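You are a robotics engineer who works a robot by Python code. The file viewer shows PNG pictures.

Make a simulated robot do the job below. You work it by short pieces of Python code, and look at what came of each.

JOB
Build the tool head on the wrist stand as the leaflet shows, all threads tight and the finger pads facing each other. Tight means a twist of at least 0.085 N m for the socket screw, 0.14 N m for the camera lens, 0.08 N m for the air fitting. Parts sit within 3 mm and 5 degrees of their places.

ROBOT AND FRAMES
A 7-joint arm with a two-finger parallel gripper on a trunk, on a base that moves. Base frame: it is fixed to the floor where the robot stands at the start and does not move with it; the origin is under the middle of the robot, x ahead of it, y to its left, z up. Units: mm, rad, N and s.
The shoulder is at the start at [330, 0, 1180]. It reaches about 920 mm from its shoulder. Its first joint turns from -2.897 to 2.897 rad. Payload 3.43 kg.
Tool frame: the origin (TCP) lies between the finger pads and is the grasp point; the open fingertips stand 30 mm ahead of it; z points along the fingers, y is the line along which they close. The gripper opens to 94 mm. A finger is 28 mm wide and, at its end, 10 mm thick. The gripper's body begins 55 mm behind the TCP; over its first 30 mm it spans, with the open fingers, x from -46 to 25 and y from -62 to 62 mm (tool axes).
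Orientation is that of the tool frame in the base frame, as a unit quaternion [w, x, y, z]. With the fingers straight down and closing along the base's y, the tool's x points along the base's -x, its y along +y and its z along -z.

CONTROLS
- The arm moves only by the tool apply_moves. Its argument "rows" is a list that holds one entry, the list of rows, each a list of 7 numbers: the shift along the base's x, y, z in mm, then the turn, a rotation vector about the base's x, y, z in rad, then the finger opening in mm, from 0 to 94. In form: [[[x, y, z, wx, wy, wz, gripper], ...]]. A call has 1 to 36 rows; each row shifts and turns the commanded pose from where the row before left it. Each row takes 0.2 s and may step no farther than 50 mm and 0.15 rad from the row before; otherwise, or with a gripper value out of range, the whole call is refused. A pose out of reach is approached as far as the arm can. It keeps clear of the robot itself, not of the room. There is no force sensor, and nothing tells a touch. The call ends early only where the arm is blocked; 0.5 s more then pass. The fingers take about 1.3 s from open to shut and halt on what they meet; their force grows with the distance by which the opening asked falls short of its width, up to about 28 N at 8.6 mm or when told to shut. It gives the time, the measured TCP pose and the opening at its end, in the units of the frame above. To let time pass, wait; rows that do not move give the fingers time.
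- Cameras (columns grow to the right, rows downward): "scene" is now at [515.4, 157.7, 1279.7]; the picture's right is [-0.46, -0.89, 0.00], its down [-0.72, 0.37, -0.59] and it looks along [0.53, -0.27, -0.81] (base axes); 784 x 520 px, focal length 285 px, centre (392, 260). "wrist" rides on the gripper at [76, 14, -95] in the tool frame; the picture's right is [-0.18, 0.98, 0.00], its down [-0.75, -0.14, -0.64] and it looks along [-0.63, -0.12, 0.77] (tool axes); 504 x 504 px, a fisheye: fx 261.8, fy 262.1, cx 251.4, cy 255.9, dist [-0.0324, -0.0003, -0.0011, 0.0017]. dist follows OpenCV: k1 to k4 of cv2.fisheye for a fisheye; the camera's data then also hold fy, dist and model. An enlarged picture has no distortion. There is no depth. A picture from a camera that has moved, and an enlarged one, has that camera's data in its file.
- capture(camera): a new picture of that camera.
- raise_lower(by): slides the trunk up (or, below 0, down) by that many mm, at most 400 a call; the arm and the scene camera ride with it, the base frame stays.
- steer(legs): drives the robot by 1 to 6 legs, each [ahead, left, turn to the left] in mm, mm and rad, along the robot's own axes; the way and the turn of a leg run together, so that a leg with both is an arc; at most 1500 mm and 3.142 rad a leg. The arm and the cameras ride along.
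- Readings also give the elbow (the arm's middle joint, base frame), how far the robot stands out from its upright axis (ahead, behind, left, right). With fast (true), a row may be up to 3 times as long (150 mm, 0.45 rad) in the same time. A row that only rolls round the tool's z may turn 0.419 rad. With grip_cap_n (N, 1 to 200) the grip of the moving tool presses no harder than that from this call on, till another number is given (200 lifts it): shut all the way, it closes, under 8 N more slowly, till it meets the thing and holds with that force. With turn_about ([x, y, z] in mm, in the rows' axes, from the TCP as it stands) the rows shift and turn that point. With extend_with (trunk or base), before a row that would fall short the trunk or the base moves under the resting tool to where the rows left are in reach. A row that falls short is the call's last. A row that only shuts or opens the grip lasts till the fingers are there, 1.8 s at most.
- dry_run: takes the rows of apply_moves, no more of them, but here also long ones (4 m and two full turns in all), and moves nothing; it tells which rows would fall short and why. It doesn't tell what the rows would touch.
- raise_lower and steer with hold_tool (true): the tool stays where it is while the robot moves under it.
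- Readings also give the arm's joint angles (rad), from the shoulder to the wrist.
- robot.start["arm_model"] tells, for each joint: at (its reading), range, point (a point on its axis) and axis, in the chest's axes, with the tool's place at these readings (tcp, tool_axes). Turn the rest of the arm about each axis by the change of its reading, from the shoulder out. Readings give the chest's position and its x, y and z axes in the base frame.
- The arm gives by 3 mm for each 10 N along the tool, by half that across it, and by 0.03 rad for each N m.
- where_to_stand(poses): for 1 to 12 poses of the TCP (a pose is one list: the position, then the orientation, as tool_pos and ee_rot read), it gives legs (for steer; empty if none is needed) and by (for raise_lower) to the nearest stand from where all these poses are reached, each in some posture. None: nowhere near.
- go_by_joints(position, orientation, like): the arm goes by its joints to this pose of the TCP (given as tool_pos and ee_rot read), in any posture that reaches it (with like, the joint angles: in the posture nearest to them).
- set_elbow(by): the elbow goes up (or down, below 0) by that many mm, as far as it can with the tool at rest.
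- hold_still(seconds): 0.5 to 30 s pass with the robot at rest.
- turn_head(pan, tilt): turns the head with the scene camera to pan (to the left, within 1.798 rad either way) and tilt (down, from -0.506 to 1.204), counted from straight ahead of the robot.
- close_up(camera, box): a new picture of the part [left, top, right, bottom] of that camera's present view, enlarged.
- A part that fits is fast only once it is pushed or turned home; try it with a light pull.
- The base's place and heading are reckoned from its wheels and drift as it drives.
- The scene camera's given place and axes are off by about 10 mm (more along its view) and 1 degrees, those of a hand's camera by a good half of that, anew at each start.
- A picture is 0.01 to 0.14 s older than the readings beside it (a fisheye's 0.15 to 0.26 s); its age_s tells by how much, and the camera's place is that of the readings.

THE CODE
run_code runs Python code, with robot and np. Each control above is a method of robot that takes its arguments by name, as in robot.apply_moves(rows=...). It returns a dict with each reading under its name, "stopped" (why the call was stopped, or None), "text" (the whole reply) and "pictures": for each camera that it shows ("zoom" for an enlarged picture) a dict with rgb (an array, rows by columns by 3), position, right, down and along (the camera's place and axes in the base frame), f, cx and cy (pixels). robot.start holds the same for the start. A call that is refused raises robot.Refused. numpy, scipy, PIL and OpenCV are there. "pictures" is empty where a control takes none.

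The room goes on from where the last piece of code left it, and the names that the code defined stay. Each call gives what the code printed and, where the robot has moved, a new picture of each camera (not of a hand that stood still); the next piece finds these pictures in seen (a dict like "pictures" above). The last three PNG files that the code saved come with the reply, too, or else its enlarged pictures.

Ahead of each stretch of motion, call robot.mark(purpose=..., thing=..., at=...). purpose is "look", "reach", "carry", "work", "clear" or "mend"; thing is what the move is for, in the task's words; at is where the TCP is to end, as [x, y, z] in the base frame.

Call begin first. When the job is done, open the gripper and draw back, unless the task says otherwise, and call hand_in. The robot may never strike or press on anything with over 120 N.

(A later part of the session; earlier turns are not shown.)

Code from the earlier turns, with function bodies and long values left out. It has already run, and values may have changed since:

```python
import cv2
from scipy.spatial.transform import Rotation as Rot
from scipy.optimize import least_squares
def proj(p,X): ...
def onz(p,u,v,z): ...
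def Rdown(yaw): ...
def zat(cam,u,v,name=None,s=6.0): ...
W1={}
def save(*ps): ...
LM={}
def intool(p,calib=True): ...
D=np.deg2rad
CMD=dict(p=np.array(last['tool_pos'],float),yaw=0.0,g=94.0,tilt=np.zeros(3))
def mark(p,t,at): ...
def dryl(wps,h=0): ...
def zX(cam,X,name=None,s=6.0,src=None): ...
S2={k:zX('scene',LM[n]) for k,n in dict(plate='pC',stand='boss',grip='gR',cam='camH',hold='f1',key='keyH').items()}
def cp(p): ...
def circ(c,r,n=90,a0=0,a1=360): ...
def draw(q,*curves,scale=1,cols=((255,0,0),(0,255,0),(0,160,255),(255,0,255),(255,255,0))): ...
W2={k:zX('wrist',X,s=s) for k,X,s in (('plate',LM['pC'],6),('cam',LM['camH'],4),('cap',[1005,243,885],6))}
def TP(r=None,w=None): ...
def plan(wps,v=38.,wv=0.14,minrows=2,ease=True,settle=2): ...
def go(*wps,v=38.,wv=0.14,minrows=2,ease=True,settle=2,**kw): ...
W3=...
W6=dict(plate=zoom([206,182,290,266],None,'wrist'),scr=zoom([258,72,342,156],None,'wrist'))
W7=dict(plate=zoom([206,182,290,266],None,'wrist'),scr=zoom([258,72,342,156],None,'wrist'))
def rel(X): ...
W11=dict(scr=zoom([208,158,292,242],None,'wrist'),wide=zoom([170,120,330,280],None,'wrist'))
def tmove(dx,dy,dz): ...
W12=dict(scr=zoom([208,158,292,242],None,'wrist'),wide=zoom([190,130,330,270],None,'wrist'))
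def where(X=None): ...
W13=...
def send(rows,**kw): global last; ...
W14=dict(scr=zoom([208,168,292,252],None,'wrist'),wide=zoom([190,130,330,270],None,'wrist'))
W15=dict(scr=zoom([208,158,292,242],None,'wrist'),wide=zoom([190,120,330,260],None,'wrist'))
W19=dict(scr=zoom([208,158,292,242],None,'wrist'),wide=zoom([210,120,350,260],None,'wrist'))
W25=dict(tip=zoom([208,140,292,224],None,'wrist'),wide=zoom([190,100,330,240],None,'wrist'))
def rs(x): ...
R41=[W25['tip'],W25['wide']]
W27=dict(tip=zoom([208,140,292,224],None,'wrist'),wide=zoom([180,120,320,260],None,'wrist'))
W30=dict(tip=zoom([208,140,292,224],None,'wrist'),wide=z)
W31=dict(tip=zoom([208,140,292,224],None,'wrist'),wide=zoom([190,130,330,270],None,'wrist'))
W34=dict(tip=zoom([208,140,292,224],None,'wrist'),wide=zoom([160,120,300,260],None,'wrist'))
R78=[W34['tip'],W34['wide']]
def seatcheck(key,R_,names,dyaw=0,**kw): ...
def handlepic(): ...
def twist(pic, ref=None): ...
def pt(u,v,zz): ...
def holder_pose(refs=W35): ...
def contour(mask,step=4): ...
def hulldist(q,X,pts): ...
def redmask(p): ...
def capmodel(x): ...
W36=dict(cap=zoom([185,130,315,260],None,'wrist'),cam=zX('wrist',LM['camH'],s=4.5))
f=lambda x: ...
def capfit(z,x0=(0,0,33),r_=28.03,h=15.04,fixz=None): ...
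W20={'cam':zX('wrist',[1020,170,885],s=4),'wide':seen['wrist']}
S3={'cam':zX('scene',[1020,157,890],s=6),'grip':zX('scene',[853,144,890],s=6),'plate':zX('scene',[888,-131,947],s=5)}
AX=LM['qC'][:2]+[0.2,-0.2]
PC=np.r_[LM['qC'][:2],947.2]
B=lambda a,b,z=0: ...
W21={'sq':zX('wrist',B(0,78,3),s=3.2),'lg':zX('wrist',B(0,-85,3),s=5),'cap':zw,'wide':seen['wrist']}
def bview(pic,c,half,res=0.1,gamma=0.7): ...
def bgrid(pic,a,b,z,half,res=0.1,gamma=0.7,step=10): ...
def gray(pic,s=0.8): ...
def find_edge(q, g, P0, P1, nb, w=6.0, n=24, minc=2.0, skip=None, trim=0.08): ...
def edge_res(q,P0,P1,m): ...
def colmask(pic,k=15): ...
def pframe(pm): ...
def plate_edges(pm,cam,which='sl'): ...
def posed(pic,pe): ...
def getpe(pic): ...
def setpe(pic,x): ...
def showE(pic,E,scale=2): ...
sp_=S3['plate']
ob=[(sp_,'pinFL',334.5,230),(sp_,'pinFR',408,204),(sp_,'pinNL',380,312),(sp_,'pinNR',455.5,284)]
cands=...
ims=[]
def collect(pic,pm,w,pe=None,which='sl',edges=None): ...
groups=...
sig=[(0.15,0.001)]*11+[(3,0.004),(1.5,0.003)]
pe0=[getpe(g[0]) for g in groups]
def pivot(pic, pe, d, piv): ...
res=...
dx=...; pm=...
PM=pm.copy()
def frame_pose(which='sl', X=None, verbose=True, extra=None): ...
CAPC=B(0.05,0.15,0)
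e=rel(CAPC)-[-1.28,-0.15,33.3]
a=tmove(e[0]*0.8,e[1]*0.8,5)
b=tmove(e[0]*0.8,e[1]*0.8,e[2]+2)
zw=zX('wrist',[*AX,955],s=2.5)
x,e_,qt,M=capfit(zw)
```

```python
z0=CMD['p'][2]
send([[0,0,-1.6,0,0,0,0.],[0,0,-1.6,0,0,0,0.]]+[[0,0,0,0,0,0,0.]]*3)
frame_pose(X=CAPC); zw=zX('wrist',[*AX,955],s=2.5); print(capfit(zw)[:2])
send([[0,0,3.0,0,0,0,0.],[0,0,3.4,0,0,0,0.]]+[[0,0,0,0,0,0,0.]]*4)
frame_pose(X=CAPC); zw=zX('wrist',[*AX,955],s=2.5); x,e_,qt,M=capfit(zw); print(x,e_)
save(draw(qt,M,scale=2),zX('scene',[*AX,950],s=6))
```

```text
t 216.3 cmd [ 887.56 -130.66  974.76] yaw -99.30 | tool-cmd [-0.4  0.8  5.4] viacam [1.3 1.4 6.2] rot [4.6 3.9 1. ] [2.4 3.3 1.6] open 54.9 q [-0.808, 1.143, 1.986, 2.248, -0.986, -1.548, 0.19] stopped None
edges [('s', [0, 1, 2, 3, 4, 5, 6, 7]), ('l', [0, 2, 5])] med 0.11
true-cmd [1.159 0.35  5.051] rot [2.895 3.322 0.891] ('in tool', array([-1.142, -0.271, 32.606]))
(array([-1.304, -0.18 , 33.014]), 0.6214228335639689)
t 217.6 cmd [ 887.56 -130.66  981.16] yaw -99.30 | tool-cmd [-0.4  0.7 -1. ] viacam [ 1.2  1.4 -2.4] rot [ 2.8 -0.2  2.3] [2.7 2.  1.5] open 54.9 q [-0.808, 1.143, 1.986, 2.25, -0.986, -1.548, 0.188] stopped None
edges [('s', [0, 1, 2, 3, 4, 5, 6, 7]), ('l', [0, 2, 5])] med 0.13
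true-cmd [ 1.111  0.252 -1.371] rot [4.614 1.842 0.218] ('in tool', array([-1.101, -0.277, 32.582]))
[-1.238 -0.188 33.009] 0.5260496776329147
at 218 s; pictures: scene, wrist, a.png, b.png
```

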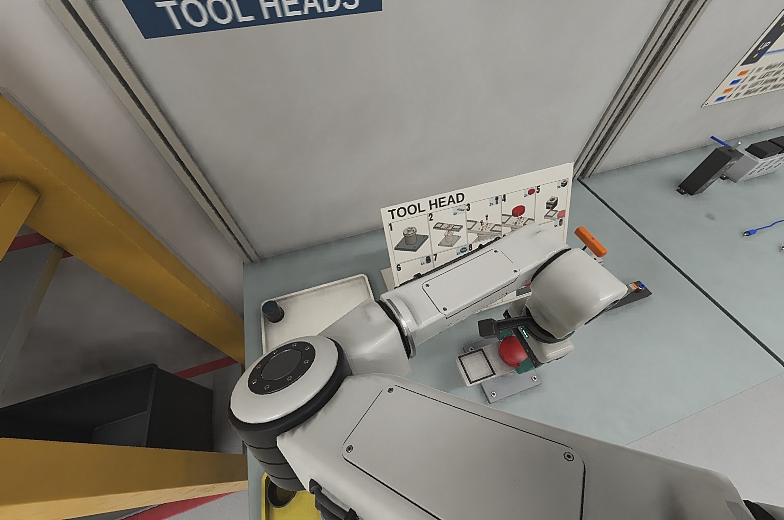

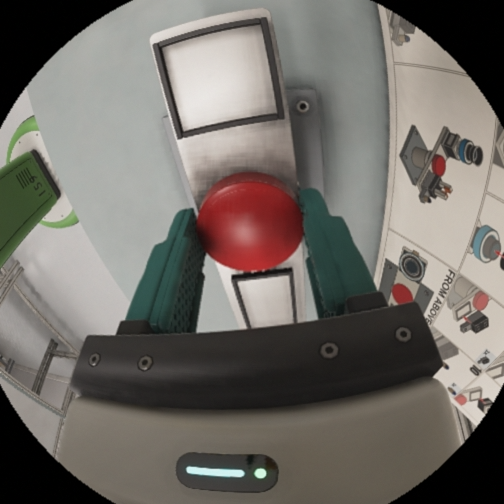

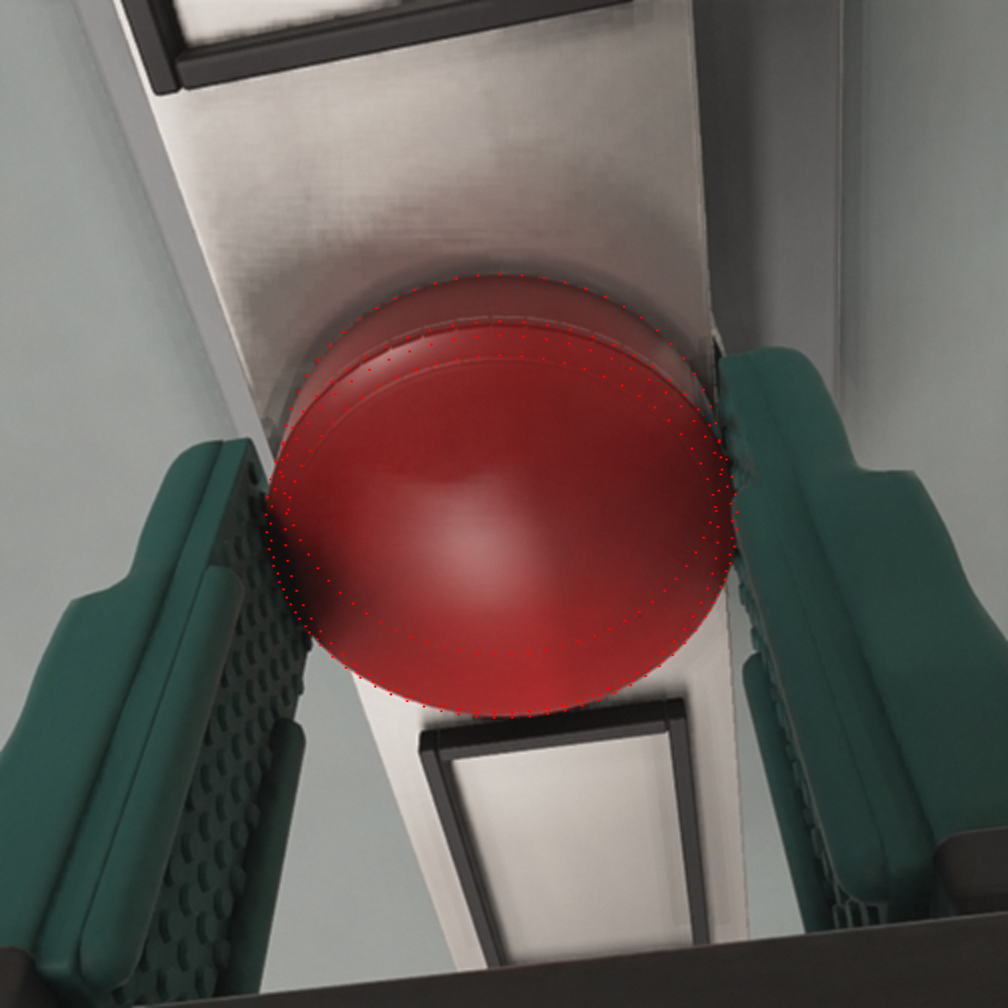

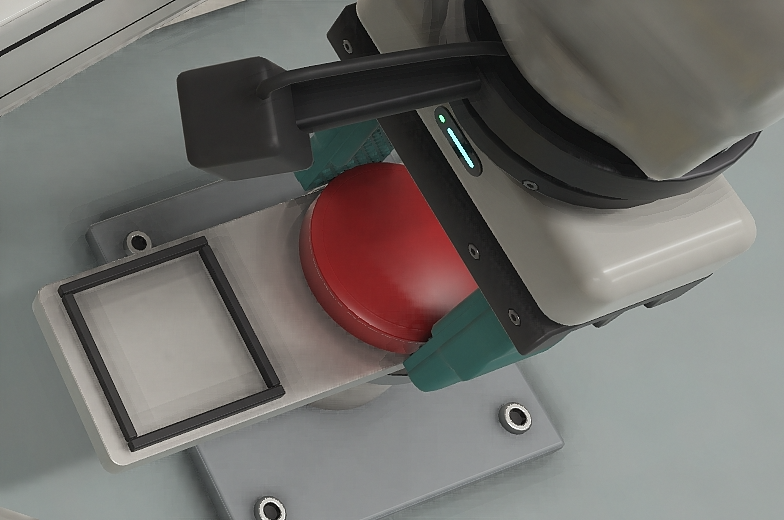

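```python
zl=zat('wrist',405,275,s=4.5)
save(S3['cam'],W36['cam'],np.hstack([zl['rgb'],zat('wrist',445,170,s=4.5)['rgb']]))
```

```text
at 218 s; pictures: a.png, b.png, c.png
```

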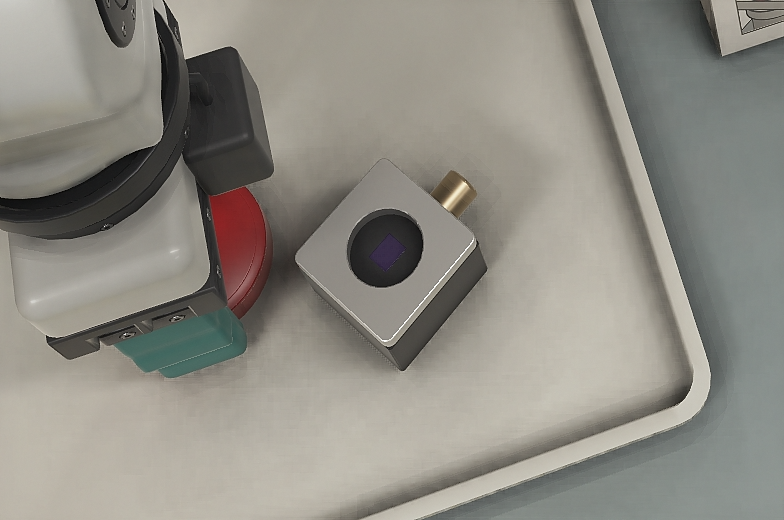

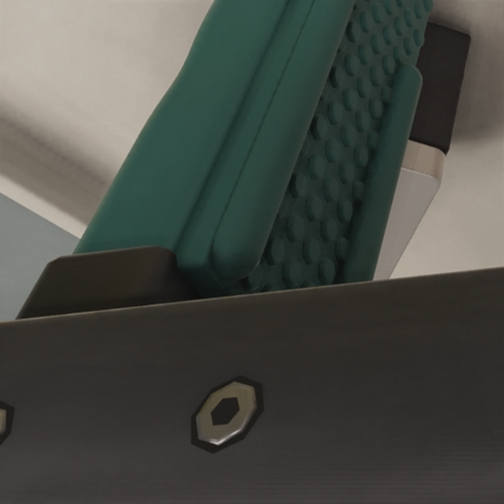

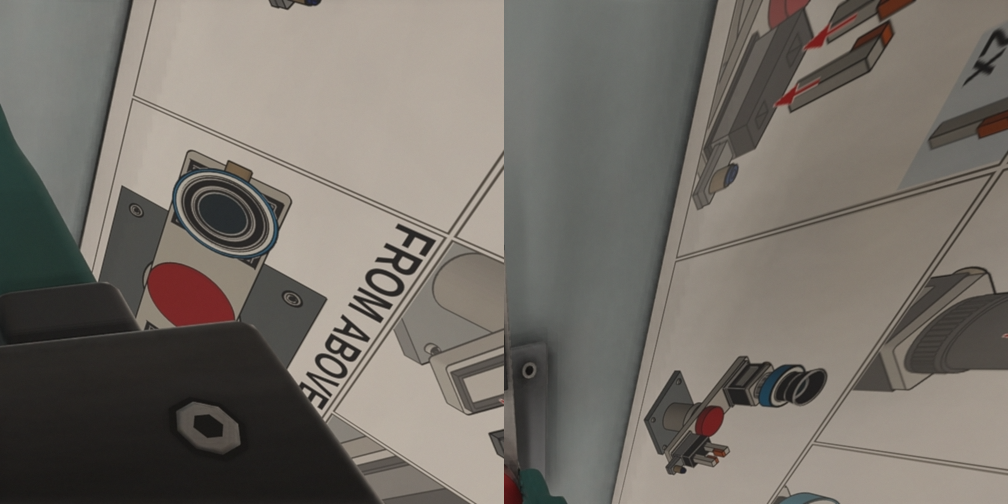

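```python
q=cp(S3['cam']); C4=np.array([onz(q,u,v,905.5) for u,v in [(385,155),(479,236),(390,346),(293,259)]]); print(C4, C4.mean(0))
print([ (np.round(np.linalg.norm(C4[i]-C4[i-1]),1), np.round(np.rad2deg(np.arctan2(*(C4[i]-C4[i-1])[[1,0]])),1)) for i in range(4)])
def box_edges(c,yaw,ha,hb,z0,z1,cam,top=True,sil=True,r_=0.0):
    # edges of an upright box seen from cam: (P0,P1,outward normal,kind)
    R=Rot.from_rotvec([0,0,yaw]).as_matrix(); O=np.array([c[0],c[1],0.]); cc=R.T@(cam-O); E=[]
    cs=[np.array([sa*ha,sb*hb,0.]) for sa,sb in ((1,-1),(1,1),(-1,1),(-1,-1))]; ns=[np.array(n,float) for n in ((1,0,0),(0,1,0),(-1,0,0),(0,-1,0))]
    vis=[(cc-cs[i])@ns[i]>0 for i in range(4)]; Z=np.array([0,0,1.])
    for i in range(4):
        a,b=cs[i],cs[(i+1)%4]
        E.append((O+R@(a+Z*z1),O+R@(b+Z*z1),R@ns[i],'top_in' if vis[i] else 'top_sil'))
        if vis[i]: E.append((O+R@(a+Z*z0),O+R@(b+Z*z0),R@ns[i],'bot'))
        if vis[i]!=vis[i-1]: E.append((O+R@(a+Z*z0),O+R@(a+Z*z1),R@(ns[i]+ns[i-1]),'vert'))
    return E
CB=np.array([1020.1,157.,D(-50),21.5,865,905.5])
CB[2]=np.arctan2(*(C4[1]-C4[2]+C4[0]-C4[3])[[1,0]]); print(np.rad2deg(CB[2]))
ims=[]
for p in [S3['cam'],S2['cam'],W1['cam'],W2['cam'],W3['cam'],W20['cam']]:
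    im=showE(p,box_edges(CB[:2],CB[2],CB[3],CB[3],CB[4],CB[5],cp(p)['position']),1); ims.append(cv2.resize(im[:504,140:644] if im.shape[1]>600 else im,(600,600),interpolation=cv2.INTER_CUBIC))
save(np.vstack([np.hstack(ims[:3]),np.hstack(ims[3:])]))
```

```text
[[1048.826  144.174  905.5  ]
 [1009.263  126.855  905.5  ]
 [ 991.322  166.292  905.5  ]
 [1031.246  184.28   905.5  ]] [1020.164  155.4    905.5  ]
[(np.float64(43.8), np.float64(-66.3)), (np.float64(43.2), np.float64(-156.4)), (np.float64(43.3), np.float64(114.5)), (np.float64(43.8), np.float64(24.3))]
-65.936237979136
at 218 s; pictures: a.png
```

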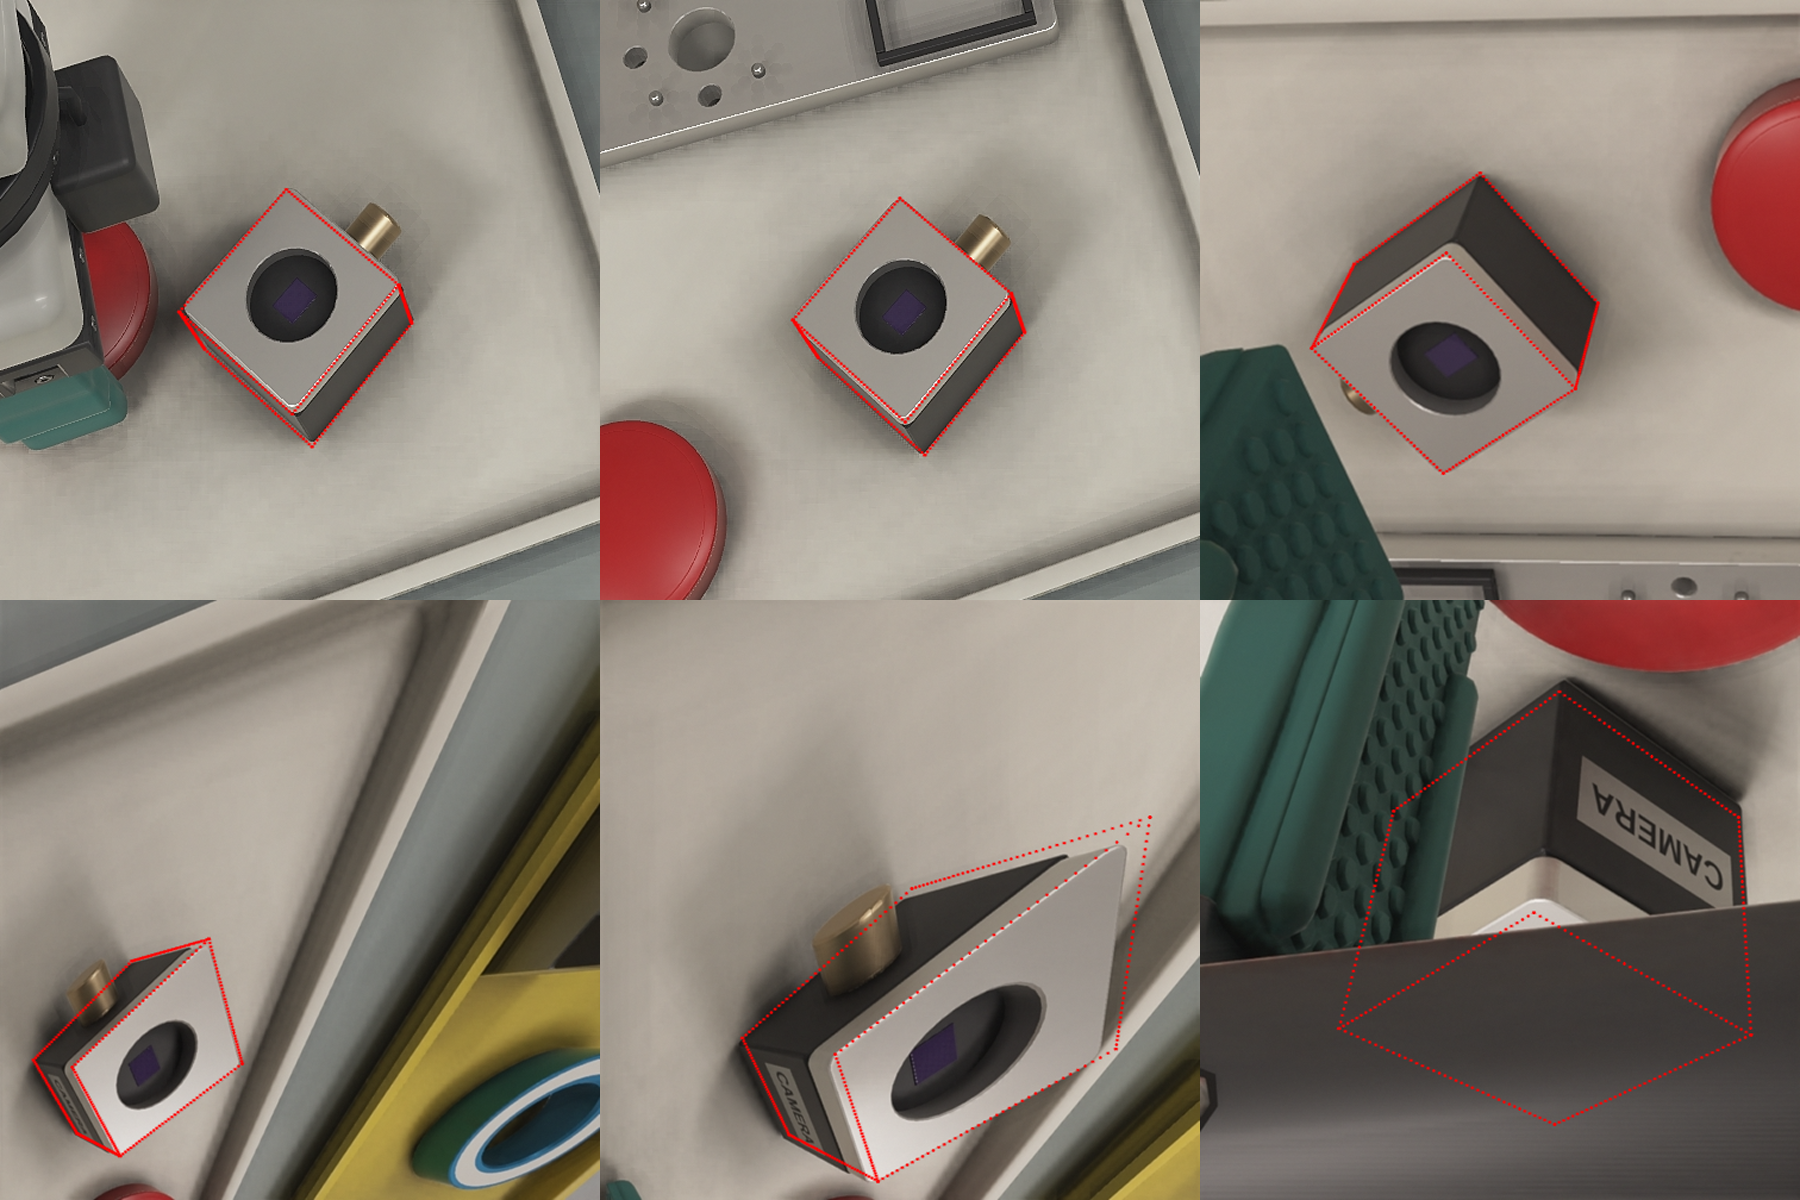

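```python
print(dryl([(888,-130,1015,-99.3),(1020.1,156.5,945,-65.9),(1020.1,156.5,918,-65.9),(1020,156,1000,-50),(900.8,-54.4,1020,80.4),(900.8,-54.4,1000,80.4)]))
mark('clear','red cap',[888,-130,1010])
send([[0,0,-1.4,0,0,0,66.],[0,0,0,0,0,0,66.],[0,0,0,0,0,0,66.]])
mark('reach','camera body',[1020.1,156.5,918.5])
go((888,-129,1003,-99.3,66),(910,-75,1018,-95,66),(1005,125,990,-72,62),(1020.1,156.5,958,-65.9,62),(1020.1,156.5,941,-65.9,62),settle=3)
zw=zX('wrist',[1020,157,885],s=2.8)
save(showE(zw,box_edges(CB[:2],CB[2],CB[3],CB[3],CB[4],CB[5],cp(zw)['position'])),zX('scene',PC,s=5))
```

```text
(6, 'every row is in reach')
t 218.6 cmd [ 887.56 -130.66  979.76] yaw -99.30 | tool-cmd [ 0.7 -0.6  0.5] viacam [ 1.8 -0.6  0.6] rot [ 2.8 -0.2  2.3] [2.7 2.  1.9] open 65.9 q [-0.805, 1.143, 1.986, 2.248, -0.986, -1.55, 0.187] stopped None
t 221.7 cmd [1020.1  156.5  941. ] yaw -65.90 | tool-cmd [2.5 1.4 2.2] viacam [2.1 2.3 1.6] rot [1.1 1.7 2.5] [-1.7  1.3  0.5] open 61.9 q [-1.386, 1.285, 1.939, 1.738, -1.213, -1.276, 0.689] stopped None
at 222 s; pictures: scene, wrist, a.png, b.png
```

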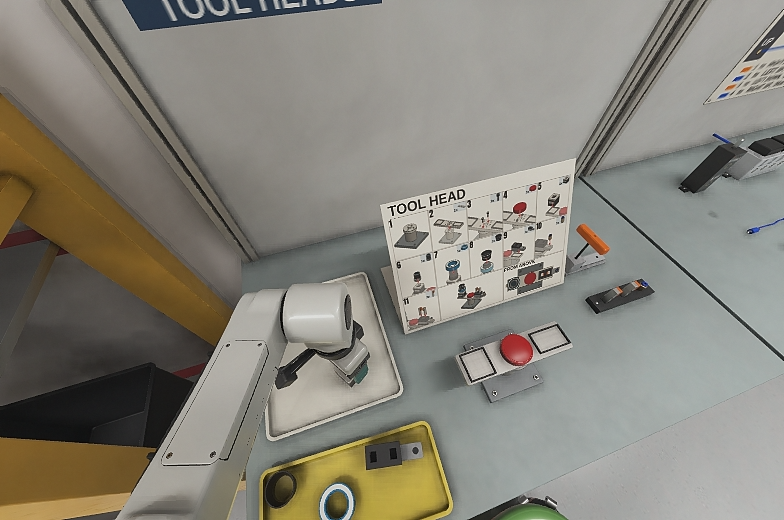

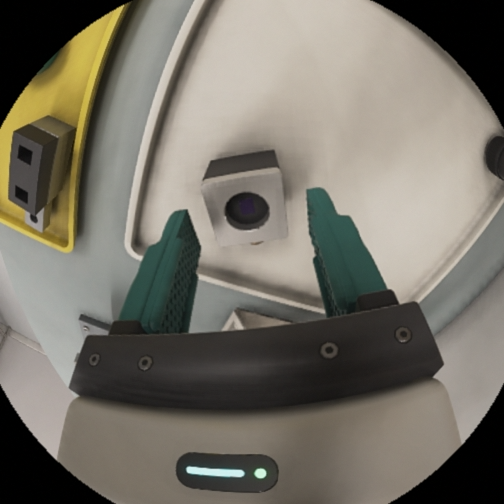

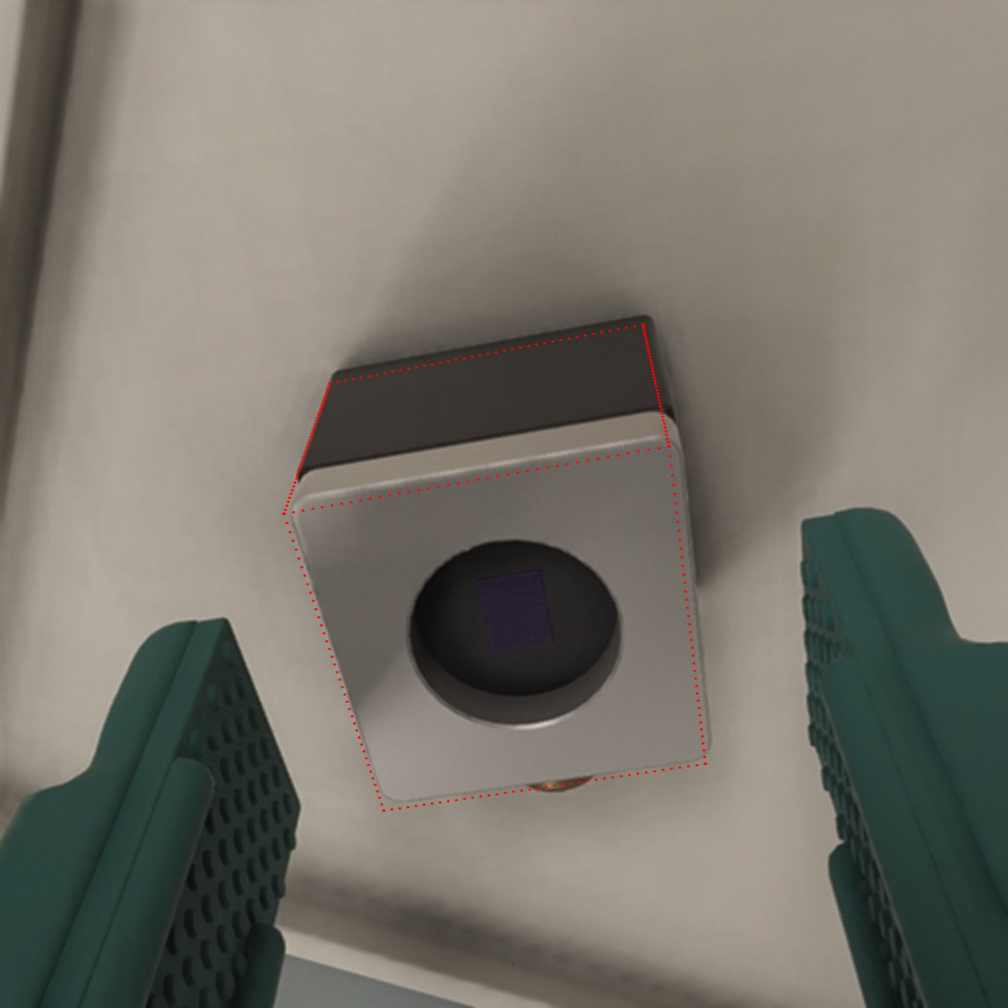

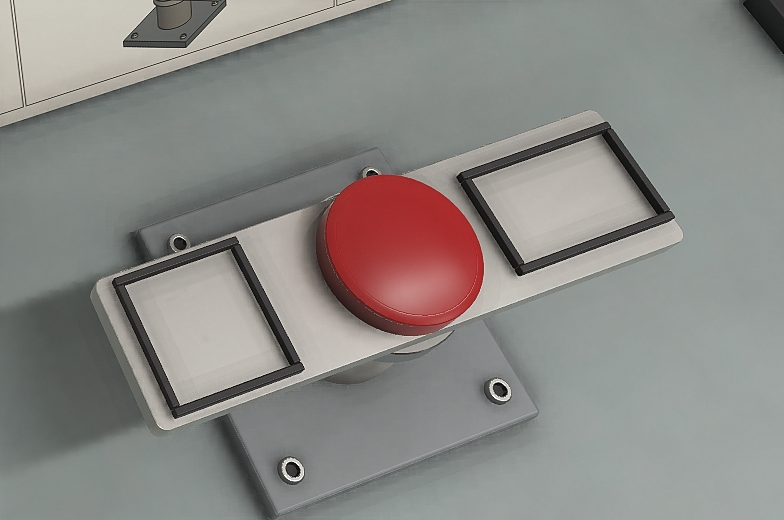

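```python
W37={'cam':zw,'grip':zX('wrist',[853,144,890],s=3.5),'wide':seen['wrist']}
# camera body model, in its own frame: x toward the connector, z up from its bottom
def cb_edges(T,dm,cam):
    # T=(O,R); dm=(half black, half silver, height, silver thickness)
    O,R=T; hb,hs,h,ts=dm; cc=R.T@(cam-O); E=[]; Z=np.array([0,0,1.])
    ns=[np.array(n,float) for n in ((1,0,0),(0,1,0),(-1,0,0),(0,-1,0))]
    vis=[cc@n>hb for n in ns]
    for i,n in enumerate(ns):
        t=np.cross(Z,n)
        def seg(hh,z,L): return O+R@(n*hh-t*L+Z*z),O+R@(n*hh+t*L+Z*z)
        if vis[i]:
            E.append((*seg(hb-0.15,0.15,hb-2),R@n,'bot%d'%i))
            E.append((*seg(hs,h-ts,hb-4),R@Z,'mid%d'%i))
        else: E.append((*seg(hs-0.15,h-0.15,hs-4),None,'top%d'%i))
        if vis[i]!=vis[i-1]:
            c=(n+ns[i-1])*(hb-0.3); E.append((O+R@(c+Z*2),O+R@(c+Z*(h-ts-2)),R@(n+ns[i-1]),'ver%d'%i))
    return E
def circ_pts(q,g,O,R,z,r_,w=5,n=60,sign=1,skip=None,arc=(0,360),minc=3):
    out=[]; a=D(np.linspace(arc[0],arc[1],n+1))
    for a0,a1 in zip(a[:-1],a[1:]):
        am=(a0+a1)/2; nr=np.array([np.cos(am),np.sin(am),0]); t=np.array([-nr[1],nr[0],0]); c=nr*r_+[0,0,z]
        m=find_edge(q,g,O+R@(c-t*0.2),O+R@(c+t*0.2),None if sign==0 else sign*(R@nr),w=w,n=2,minc=minc,skip=skip,trim=0.49)
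        if len(m): out.append(m[0])
    return np.array(out).reshape(-1,2)
def circ_res(q,O,R,z,r_,m):
    if not len(m): return np.zeros(0)
    c=O+R[:,2]*z; P=np.array([onpl(q,u,v,c,R[:,2]) for u,v in m]); d=P-c; k=np.linalg.norm(d,axis=1)
    return np.sign(k-r_)*np.linalg.norm(np.atleast_2d(proj(q,c+d/k[:,None]*r_))-m,axis=1)
def onpl(q,u,v,c,n):
    d=q['along']+q['right']*(u-q['cx'])/q['f']+q['down']*(v-q['cy'])/q.get('fy',q['f']); return q['position']+d*((c-q['position'])@n)/(d@n)
def Tof(x): return np.array(x[:3]),Rot.from_rotvec([0,0,x[3]]).as_matrix()
views=[W37['cam'],S2['cam'],W1['cam'],W2['cam'],W20['cam']]
x=np.r_[1020.1,157,865,D(-65.9), 22,21.5,40.5,4,12.3, np.zeros(3*len(views))]
for w in (10,5,3):
    obs=[]
    for j,p in enumerate(views):
        q=cp(p); q['position']=q['position']+x[9+3*j:12+3*j]; g=gray(p); sk=colmask(p,9); T=Tof(x)
        E=cb_edges(T,x[4:8],q['position']); ww=max(2.5,w*p['f']/np.linalg.norm(q['position']-T[0])/4.5)
        obs.append(([(e[3],find_edge(q,g,*e[:3],w=ww,n=20,minc=2,skip=sk)) for e in E if not(j==4 and e[3][:3]=='top')],circ_pts(q,g,*T,x[6]-0.3,x[8],w=ww,skip=sk) if j<4 else np.zeros((0,2))))
    def rs(x):
        out=[]; T=Tof(x)
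        for j,p in enumerate(views):
            q=Q[j].copy(); q['position']=q['position']+x[9+3*j:12+3*j]; E={e[3]:e for e in cb_edges(T,x[4:8],q['position'])}
            out+=[edge_res(q,E[k][0],E[k][1],m) if k in E else np.zeros(len(m)) for k,m in obs[j][0]]+[circ_res(q,*T,x[6]-0.3,x[8],obs[j][1])]
        return np.concatenate(out+[x[9:]/0.8*3])
    Q=[cp(p) for p in views]
    s=least_squares(rs,x,x_scale='jac',loss='cauchy',f_scale=max(0.5,w/5),max_nfev=15); x=s.x; print(x[:9],np.rad2deg(x[3]),np.median(np.abs(s.fun)))
print(x[9:].reshape(-1,3))
CBX=x.copy(); CBD=x[4:9].copy()
q=cp(zw); q['position']=q['position']+x[9:12]
save(draw(q,np.vstack([np.linspace(e[0],e[1],30) for e in cb_edges(Tof(x),x[4:8],q['position'])]),circ([x[0],x[1],x[2]+x[6]-0.3],x[8]),scale=2))
print(rel(x[:3]-x[9:12]))
```

```text
[1020.573  157.673  863.873   -1.158   21.94    22.133   40.771    0.506   12.703] -66.35622890554191 0.3967683254987101
[1020.509  157.58   864.629   -1.158   21.926   22.082   40.561   -0.061   12.683] -66.33773193200818 0.2382833622321046
[1020.508  157.591  864.598   -1.157   21.933   22.117   40.554   -0.111   12.682] -66.31668703766461 0.21175405053770174
[[ 0.08  -0.666 -0.077]
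 [ 0.007  0.101 -0.084]
 [-0.295  0.798  0.068]
 [ 0.228 -0.155  0.058]
 [-0.133  0.013  1.324]]
[ 0.324 -1.667 77.933]
at 222 s; pictures: a.png
```

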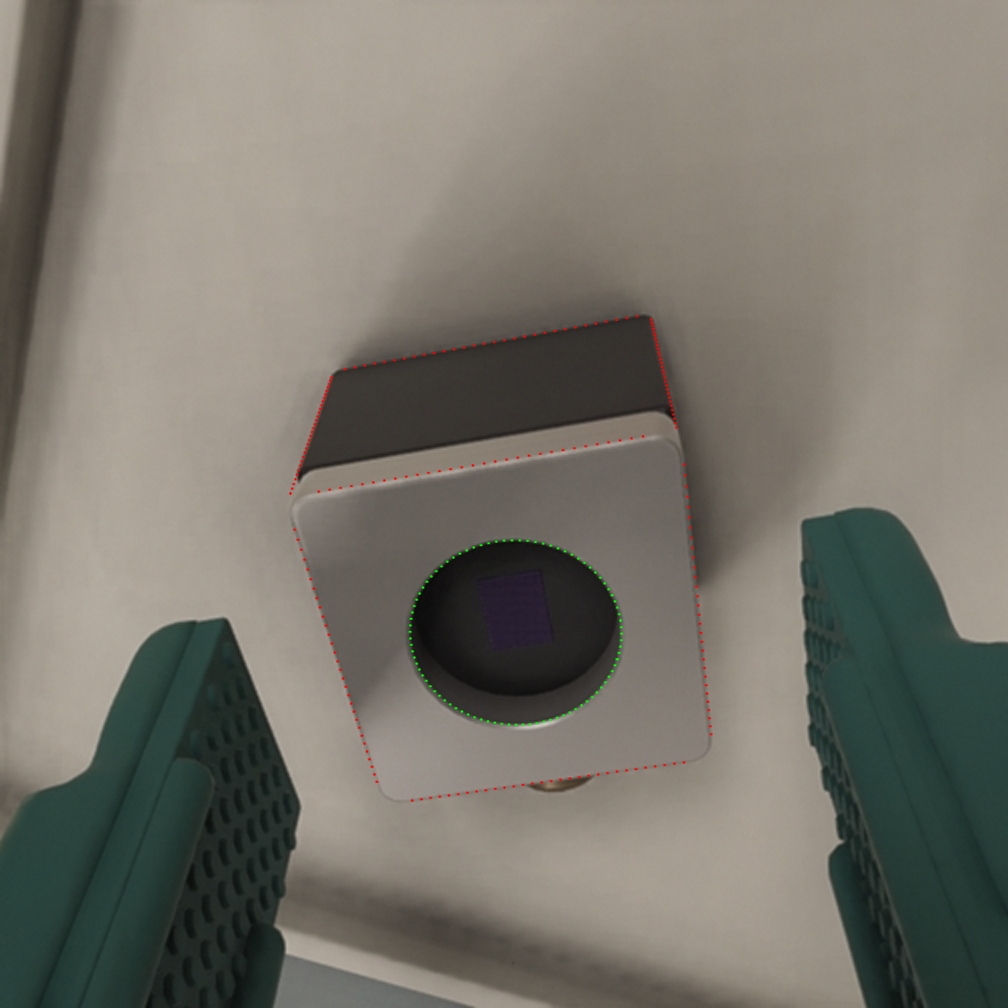

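```python
rows=plan([(1019.7,157.0,917.6,-66.3,62)],v=9,settle=1)
send(rows+[[0,0,0,0,0,0,0.]]*4)
def cbfit(pic,x0=None,dm=None,ws=(10,5,3),free=False):
    # camera body's pose in the tool frame (bottom centre, turn), from one picture
    qt=intool(pic); g=gray(pic); sk=colmask(pic,9); dm=CBD.copy() if dm is None else np.array(dm,float)
    R0=np.diag([-1.,1,-1])
    T=lambda x:(x[:3],Rot.from_rotvec(x[3:6]).as_matrix()@R0)
    x=np.r_[[0,0,53.5,0,0,0] if x0 is None else x0,dm[3]]
    D_=lambda x:np.r_[dm[:3],x[6] if free else dm[3]]
    for w in ws:
        E=cb_edges(T(x),D_(x),qt['position']); ob=[(e[3],find_edge(qt,g,*e[:3],w=w,n=30,minc=2,skip=sk)) for e in E]; oc=circ_pts(qt,g,*T(x),dm[2]-0.3,dm[4],w=w,skip=sk)
        def rs(x):
            E={e[3]:e for e in cb_edges(T(x),D_(x),qt['position'])}
            return np.concatenate([edge_res(qt,E[k][0],E[k][1],m) if k in E else np.zeros(len(m)) for k,m in ob]+[circ_res(qt,*T(x),dm[2]-0.3,dm[4],oc),x[3:6]/0.004,[(x[6]-dm[3])/1.]])
        s=least_squares(rs,x,x_scale='jac',loss='cauchy',f_scale=max(0.5,w/5),max_nfev=15); x=s.x
    print('body in tool',x[:3],'rot',x[3:6]*1000,'ts',round(x[6],2),'med',round(np.median(np.abs(s.fun)),2),[(k,len(m)) for k,m in ob],len(oc))
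    O,R=T(x); im=draw(qt,np.vstack([np.linspace(e[0],e[1],30) for e in cb_edges(T(x),D_(x),qt['position'])]),O+circ([0,0,dm[2]-0.3],dm[4])@R.T,scale=2)
    return x,im
CBD[3]=6.0; CBD[1]=22.0; CBD[0]=22.0
zw=zX('wrist',[1020,157,893],s=2.6); xb,im=cbfit(zw,free=True); save(im)
```

```text
t 224.4 cmd [1019.7  157.   917.6] yaw -66.30 | tool-cmd [0.2 0.6 1.2] viacam [0.5 0.2 0.4] rot [-3.3  2.2 -2.2] [-1.4  3.  -1.3] open 43.7 q [-1.382, 1.248, 1.965, 1.7, -1.182, -1.248, 0.712] stopped None
body in tool [-0.405 -0.004 54.185] rot [-7.129 -0.585 -1.864] ts 6.86 med 0.27 [('top0', 19), ('top1', 2), ('bot2', 30), ('mid2', 30), ('ver2', 30), ('top3', 22), ('ver3', 30)] 60
at 224 s; pictures: scene, wrist, a.png
```

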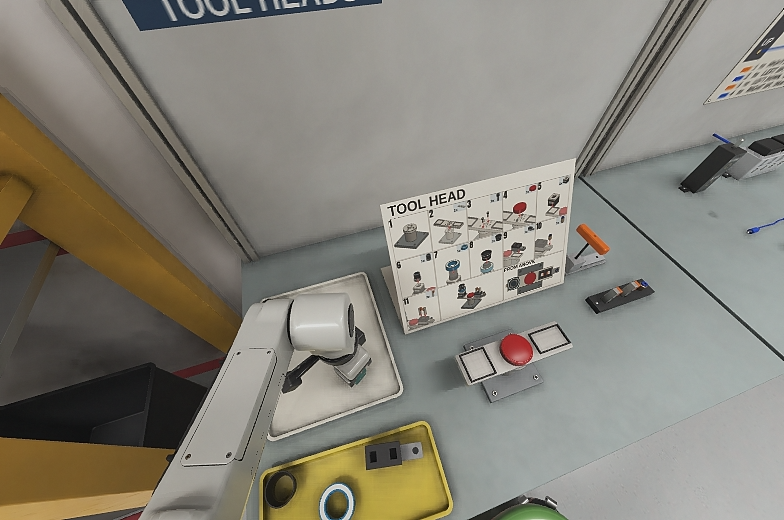

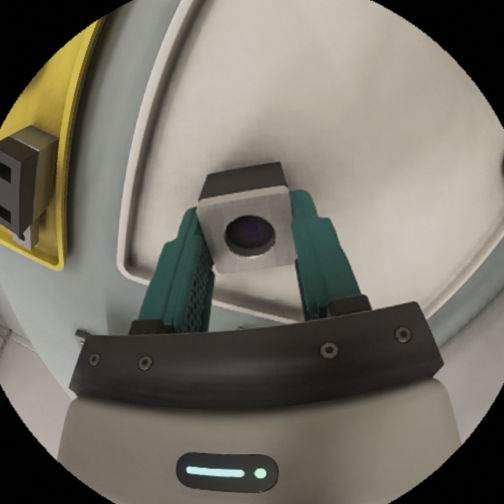

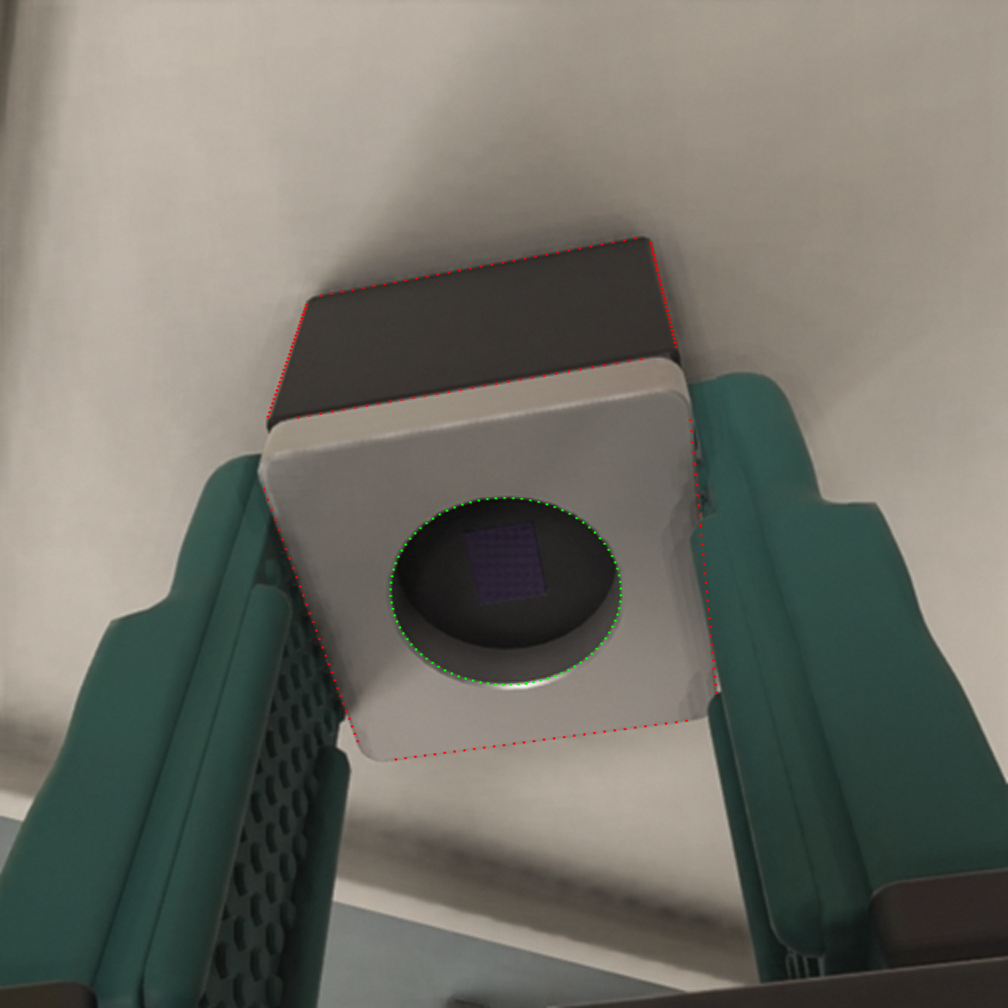

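```python
CBD[3]=6.86
O_,R_=pframe(PM); SQ=O_+R_@[0,PM[6],0]; LG=O_+R_@[0,PM[9],0]; PY=np.rad2deg(D(-9.3)+PM[2]); print(SQ,LG,PY)
Y=PY+90; T=SQ+[0,0,7.5]-Rdown(D(Y))@[-0.4,0,54.2]-[0.2,-0.2,0.4]; print(T)
mark('carry','camera body',[T[0],T[1],1001.4])
go((1017,154,960,-60,0),(975,80,1022,0,0),(907,-43,1030,68,0),(T[0],T[1],1020,Y,0),(*T,Y,0),settle=5)
pics=frame_pose('s',X=SQ)
zw=zX('wrist',SQ+[0,0,25],s=2.6); xb,im=cbfit(zw)
save(im,showE(pics[0],plate_edges(PM,cp(pics[0])['position'],'s')),zX('scene',SQ+[0,0,20],s=6))
```

```text
[901.345 -54.486 947.2  ] [ 876.126 -204.024  947.2  ] -9.572445500624607
[ 901.078  -54.681 1008.5  ]
t 229.7 cmd [ 901.08  -54.68 1008.5 ] yaw 80.43 | tool-cmd [0.1 2.1 0.9] viacam [0.4 1.  1.8] rot [ 0.   0.  -4.3] [ 0.8 -0.9 -3.1] open 43.7 q [-1.189, 1.056, 1.871, 2.346, -1.0, -1.731, -2.59] stopped None
edges [('s', [1, 3, 4, 5, 7])] med 0.2
true-cmd [0.803 0.357 0.662] rot [ 0.422 -0.635 -4.671] ('in tool', array([ 0.284,  0.536, 61.961]))
body in tool [-0.488  0.241 54.48 ] rot [-13.125   1.094  -6.124] ts 6.86 med 0.16 [('top0', 13), ('top1', 1), ('bot2', 30), ('mid2', 30), ('ver2', 17), ('top3', 0), ('ver3', 30)] 60
at 230 s; pictures: scene, wrist, a.png, b.png, c.png
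```

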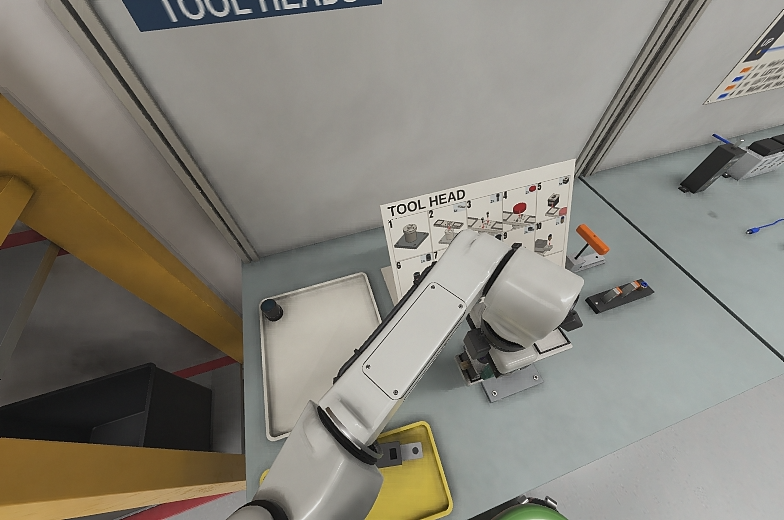

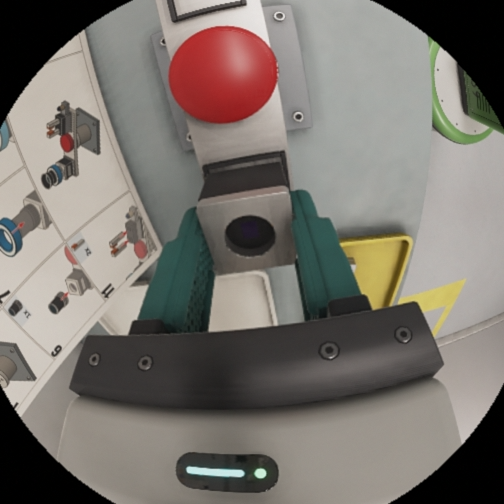

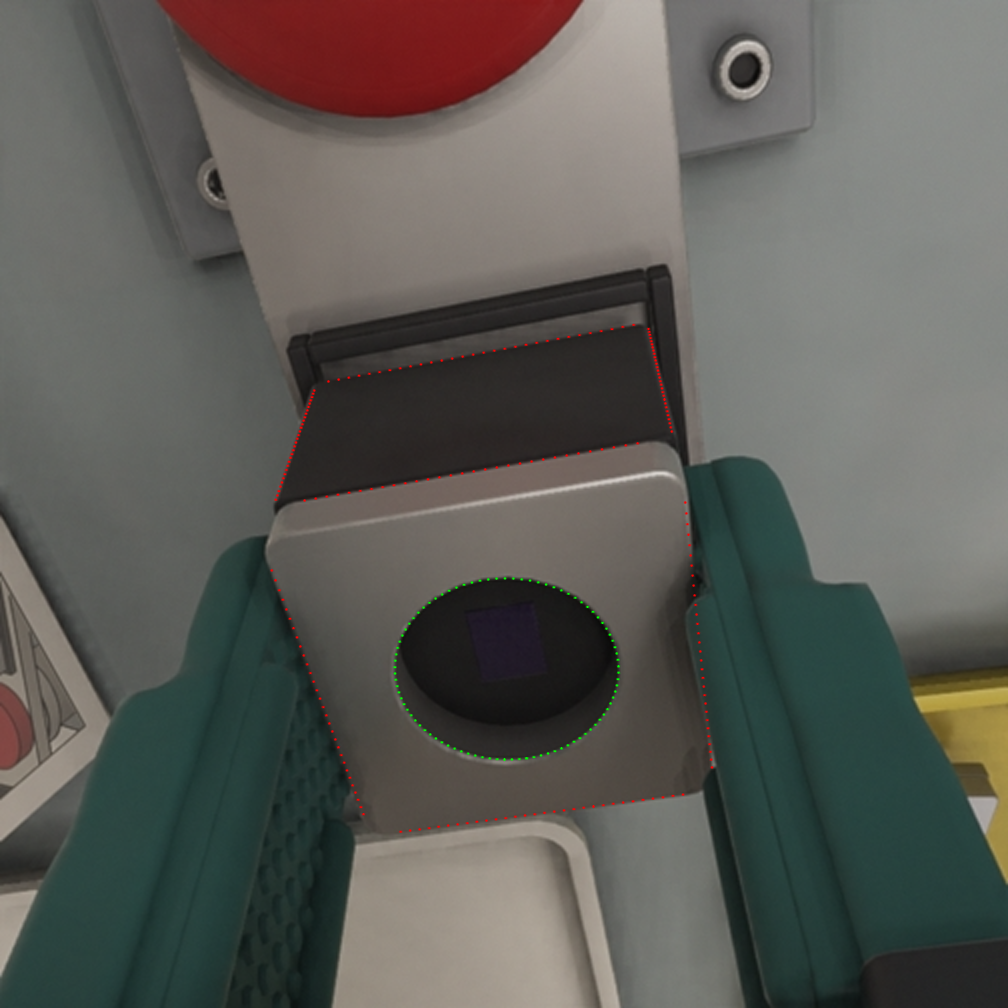

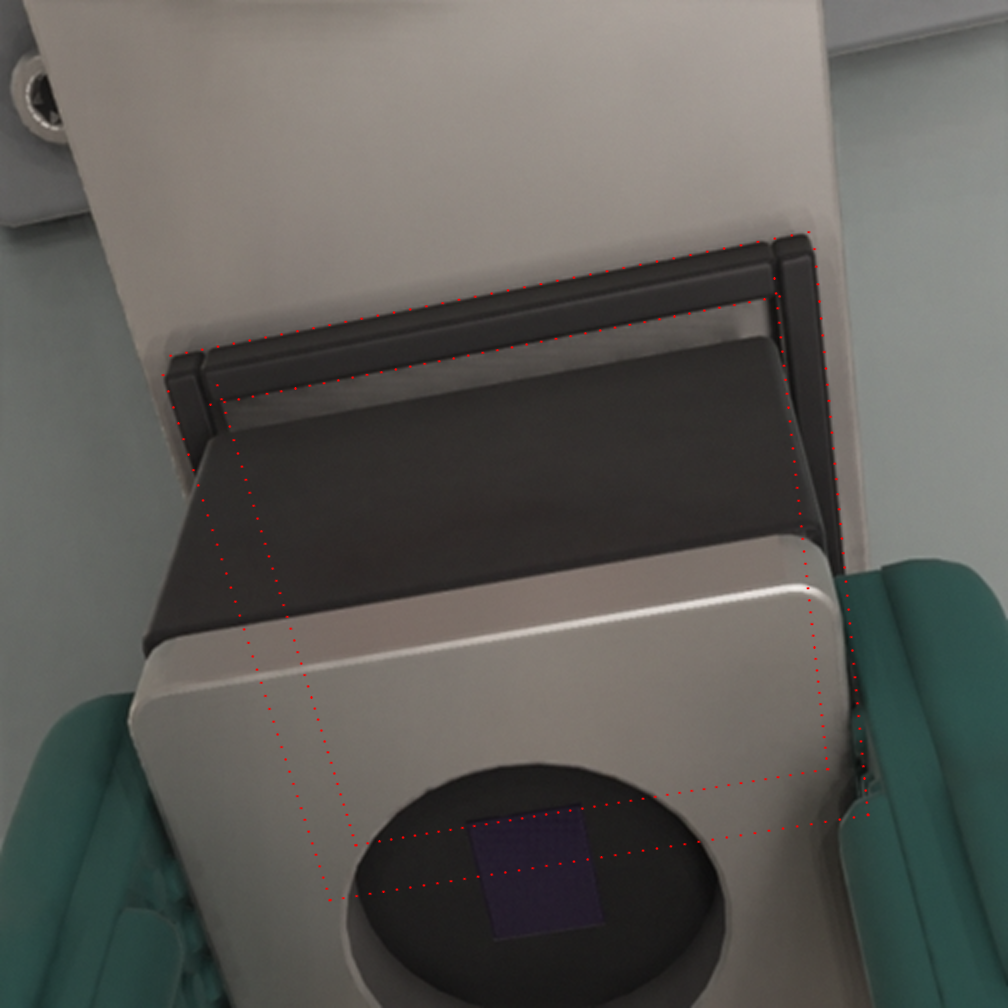

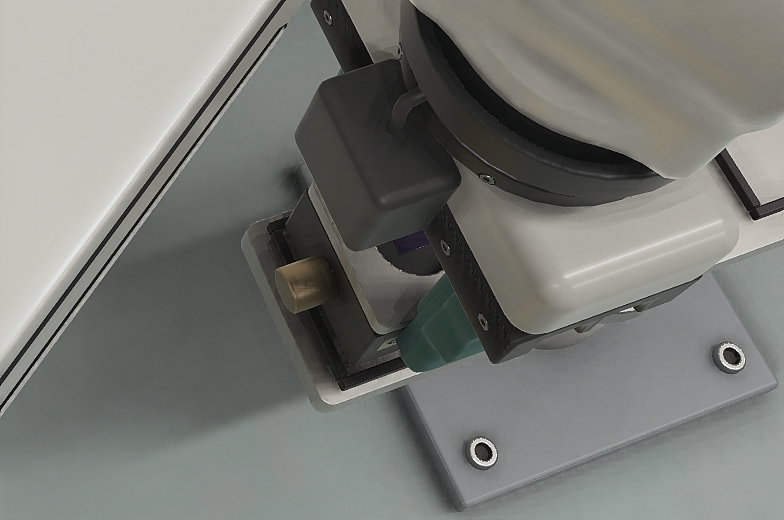

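```python
def frame_fit(pics,X=None,verbose=True,use=None):
    w=seen['wrist']; pe0_=np.zeros(6); d=np.zeros(6)
    for wd in (14,7,4):
        ob_=[[(i,m) for i,m in collect(p,PM,wd,pivot(w,pe0_,d,PC),k) if u is None or i in u] for p,k,u in pics]
        def rs(x):
            pe=pivot(w,pe0_,x,PC); out=[x/np.repeat([1.5,0.003],3)]
            for (p,k,u),o in zip(pics,ob_):
                q=posed(p,pe); E=plate_edges(PM,q['position'],k); out+=[edge_res(q,E[i][0],E[i][1],m)/2 for i,m in o]
            return np.concatenate(out)
        s=least_squares(rs,d,x_scale='jac',loss='cauchy',f_scale=max(0.4,wd/8)); d=s.x
    setpe(w,pivot(w,pe0_,d,PC))
    if verbose: print('edges',[(k,[(i,len(m)) for i,m in o]) for (p,k,u),o in zip(pics,ob_)],'med',round(np.median(np.abs(s.fun))*2,2)); where(X)
zl=zat('wrist',208,52,s=5); zs_=zat('wrist',245,175,s=5)
frame_fit([(zs_,'s',(0,1,3,4,5,7)),(zl,'l',None)],X=SQ)
# bottom edge of the body against the frame, seen in the plane of the body's bottom
p,R=TP(); zb=(p+R@[-0.45,0.1,54.35])[2]; print(zb)
save(showE(zl,plate_edges(PM,cp(zl)['position'],'l')),bgrid(zs_,0,62,zb-947.2,30,res=0.06,step=2))
```

```text
edges [('s', [(1, 7), (3, 30), (4, 4), (5, 15), (7, 30)]), ('l', [(0, 6), (2, 30), (4, 6), (6, 30)])] med 0.25
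true-cmd [0.804 0.356 0.721] rot [ 0.124 -0.905 -5.985] ('in tool', array([ 0.268,  0.556, 62.02 ]))
954.8709950964492
at 230 s; pictures: a.png, b.png
```

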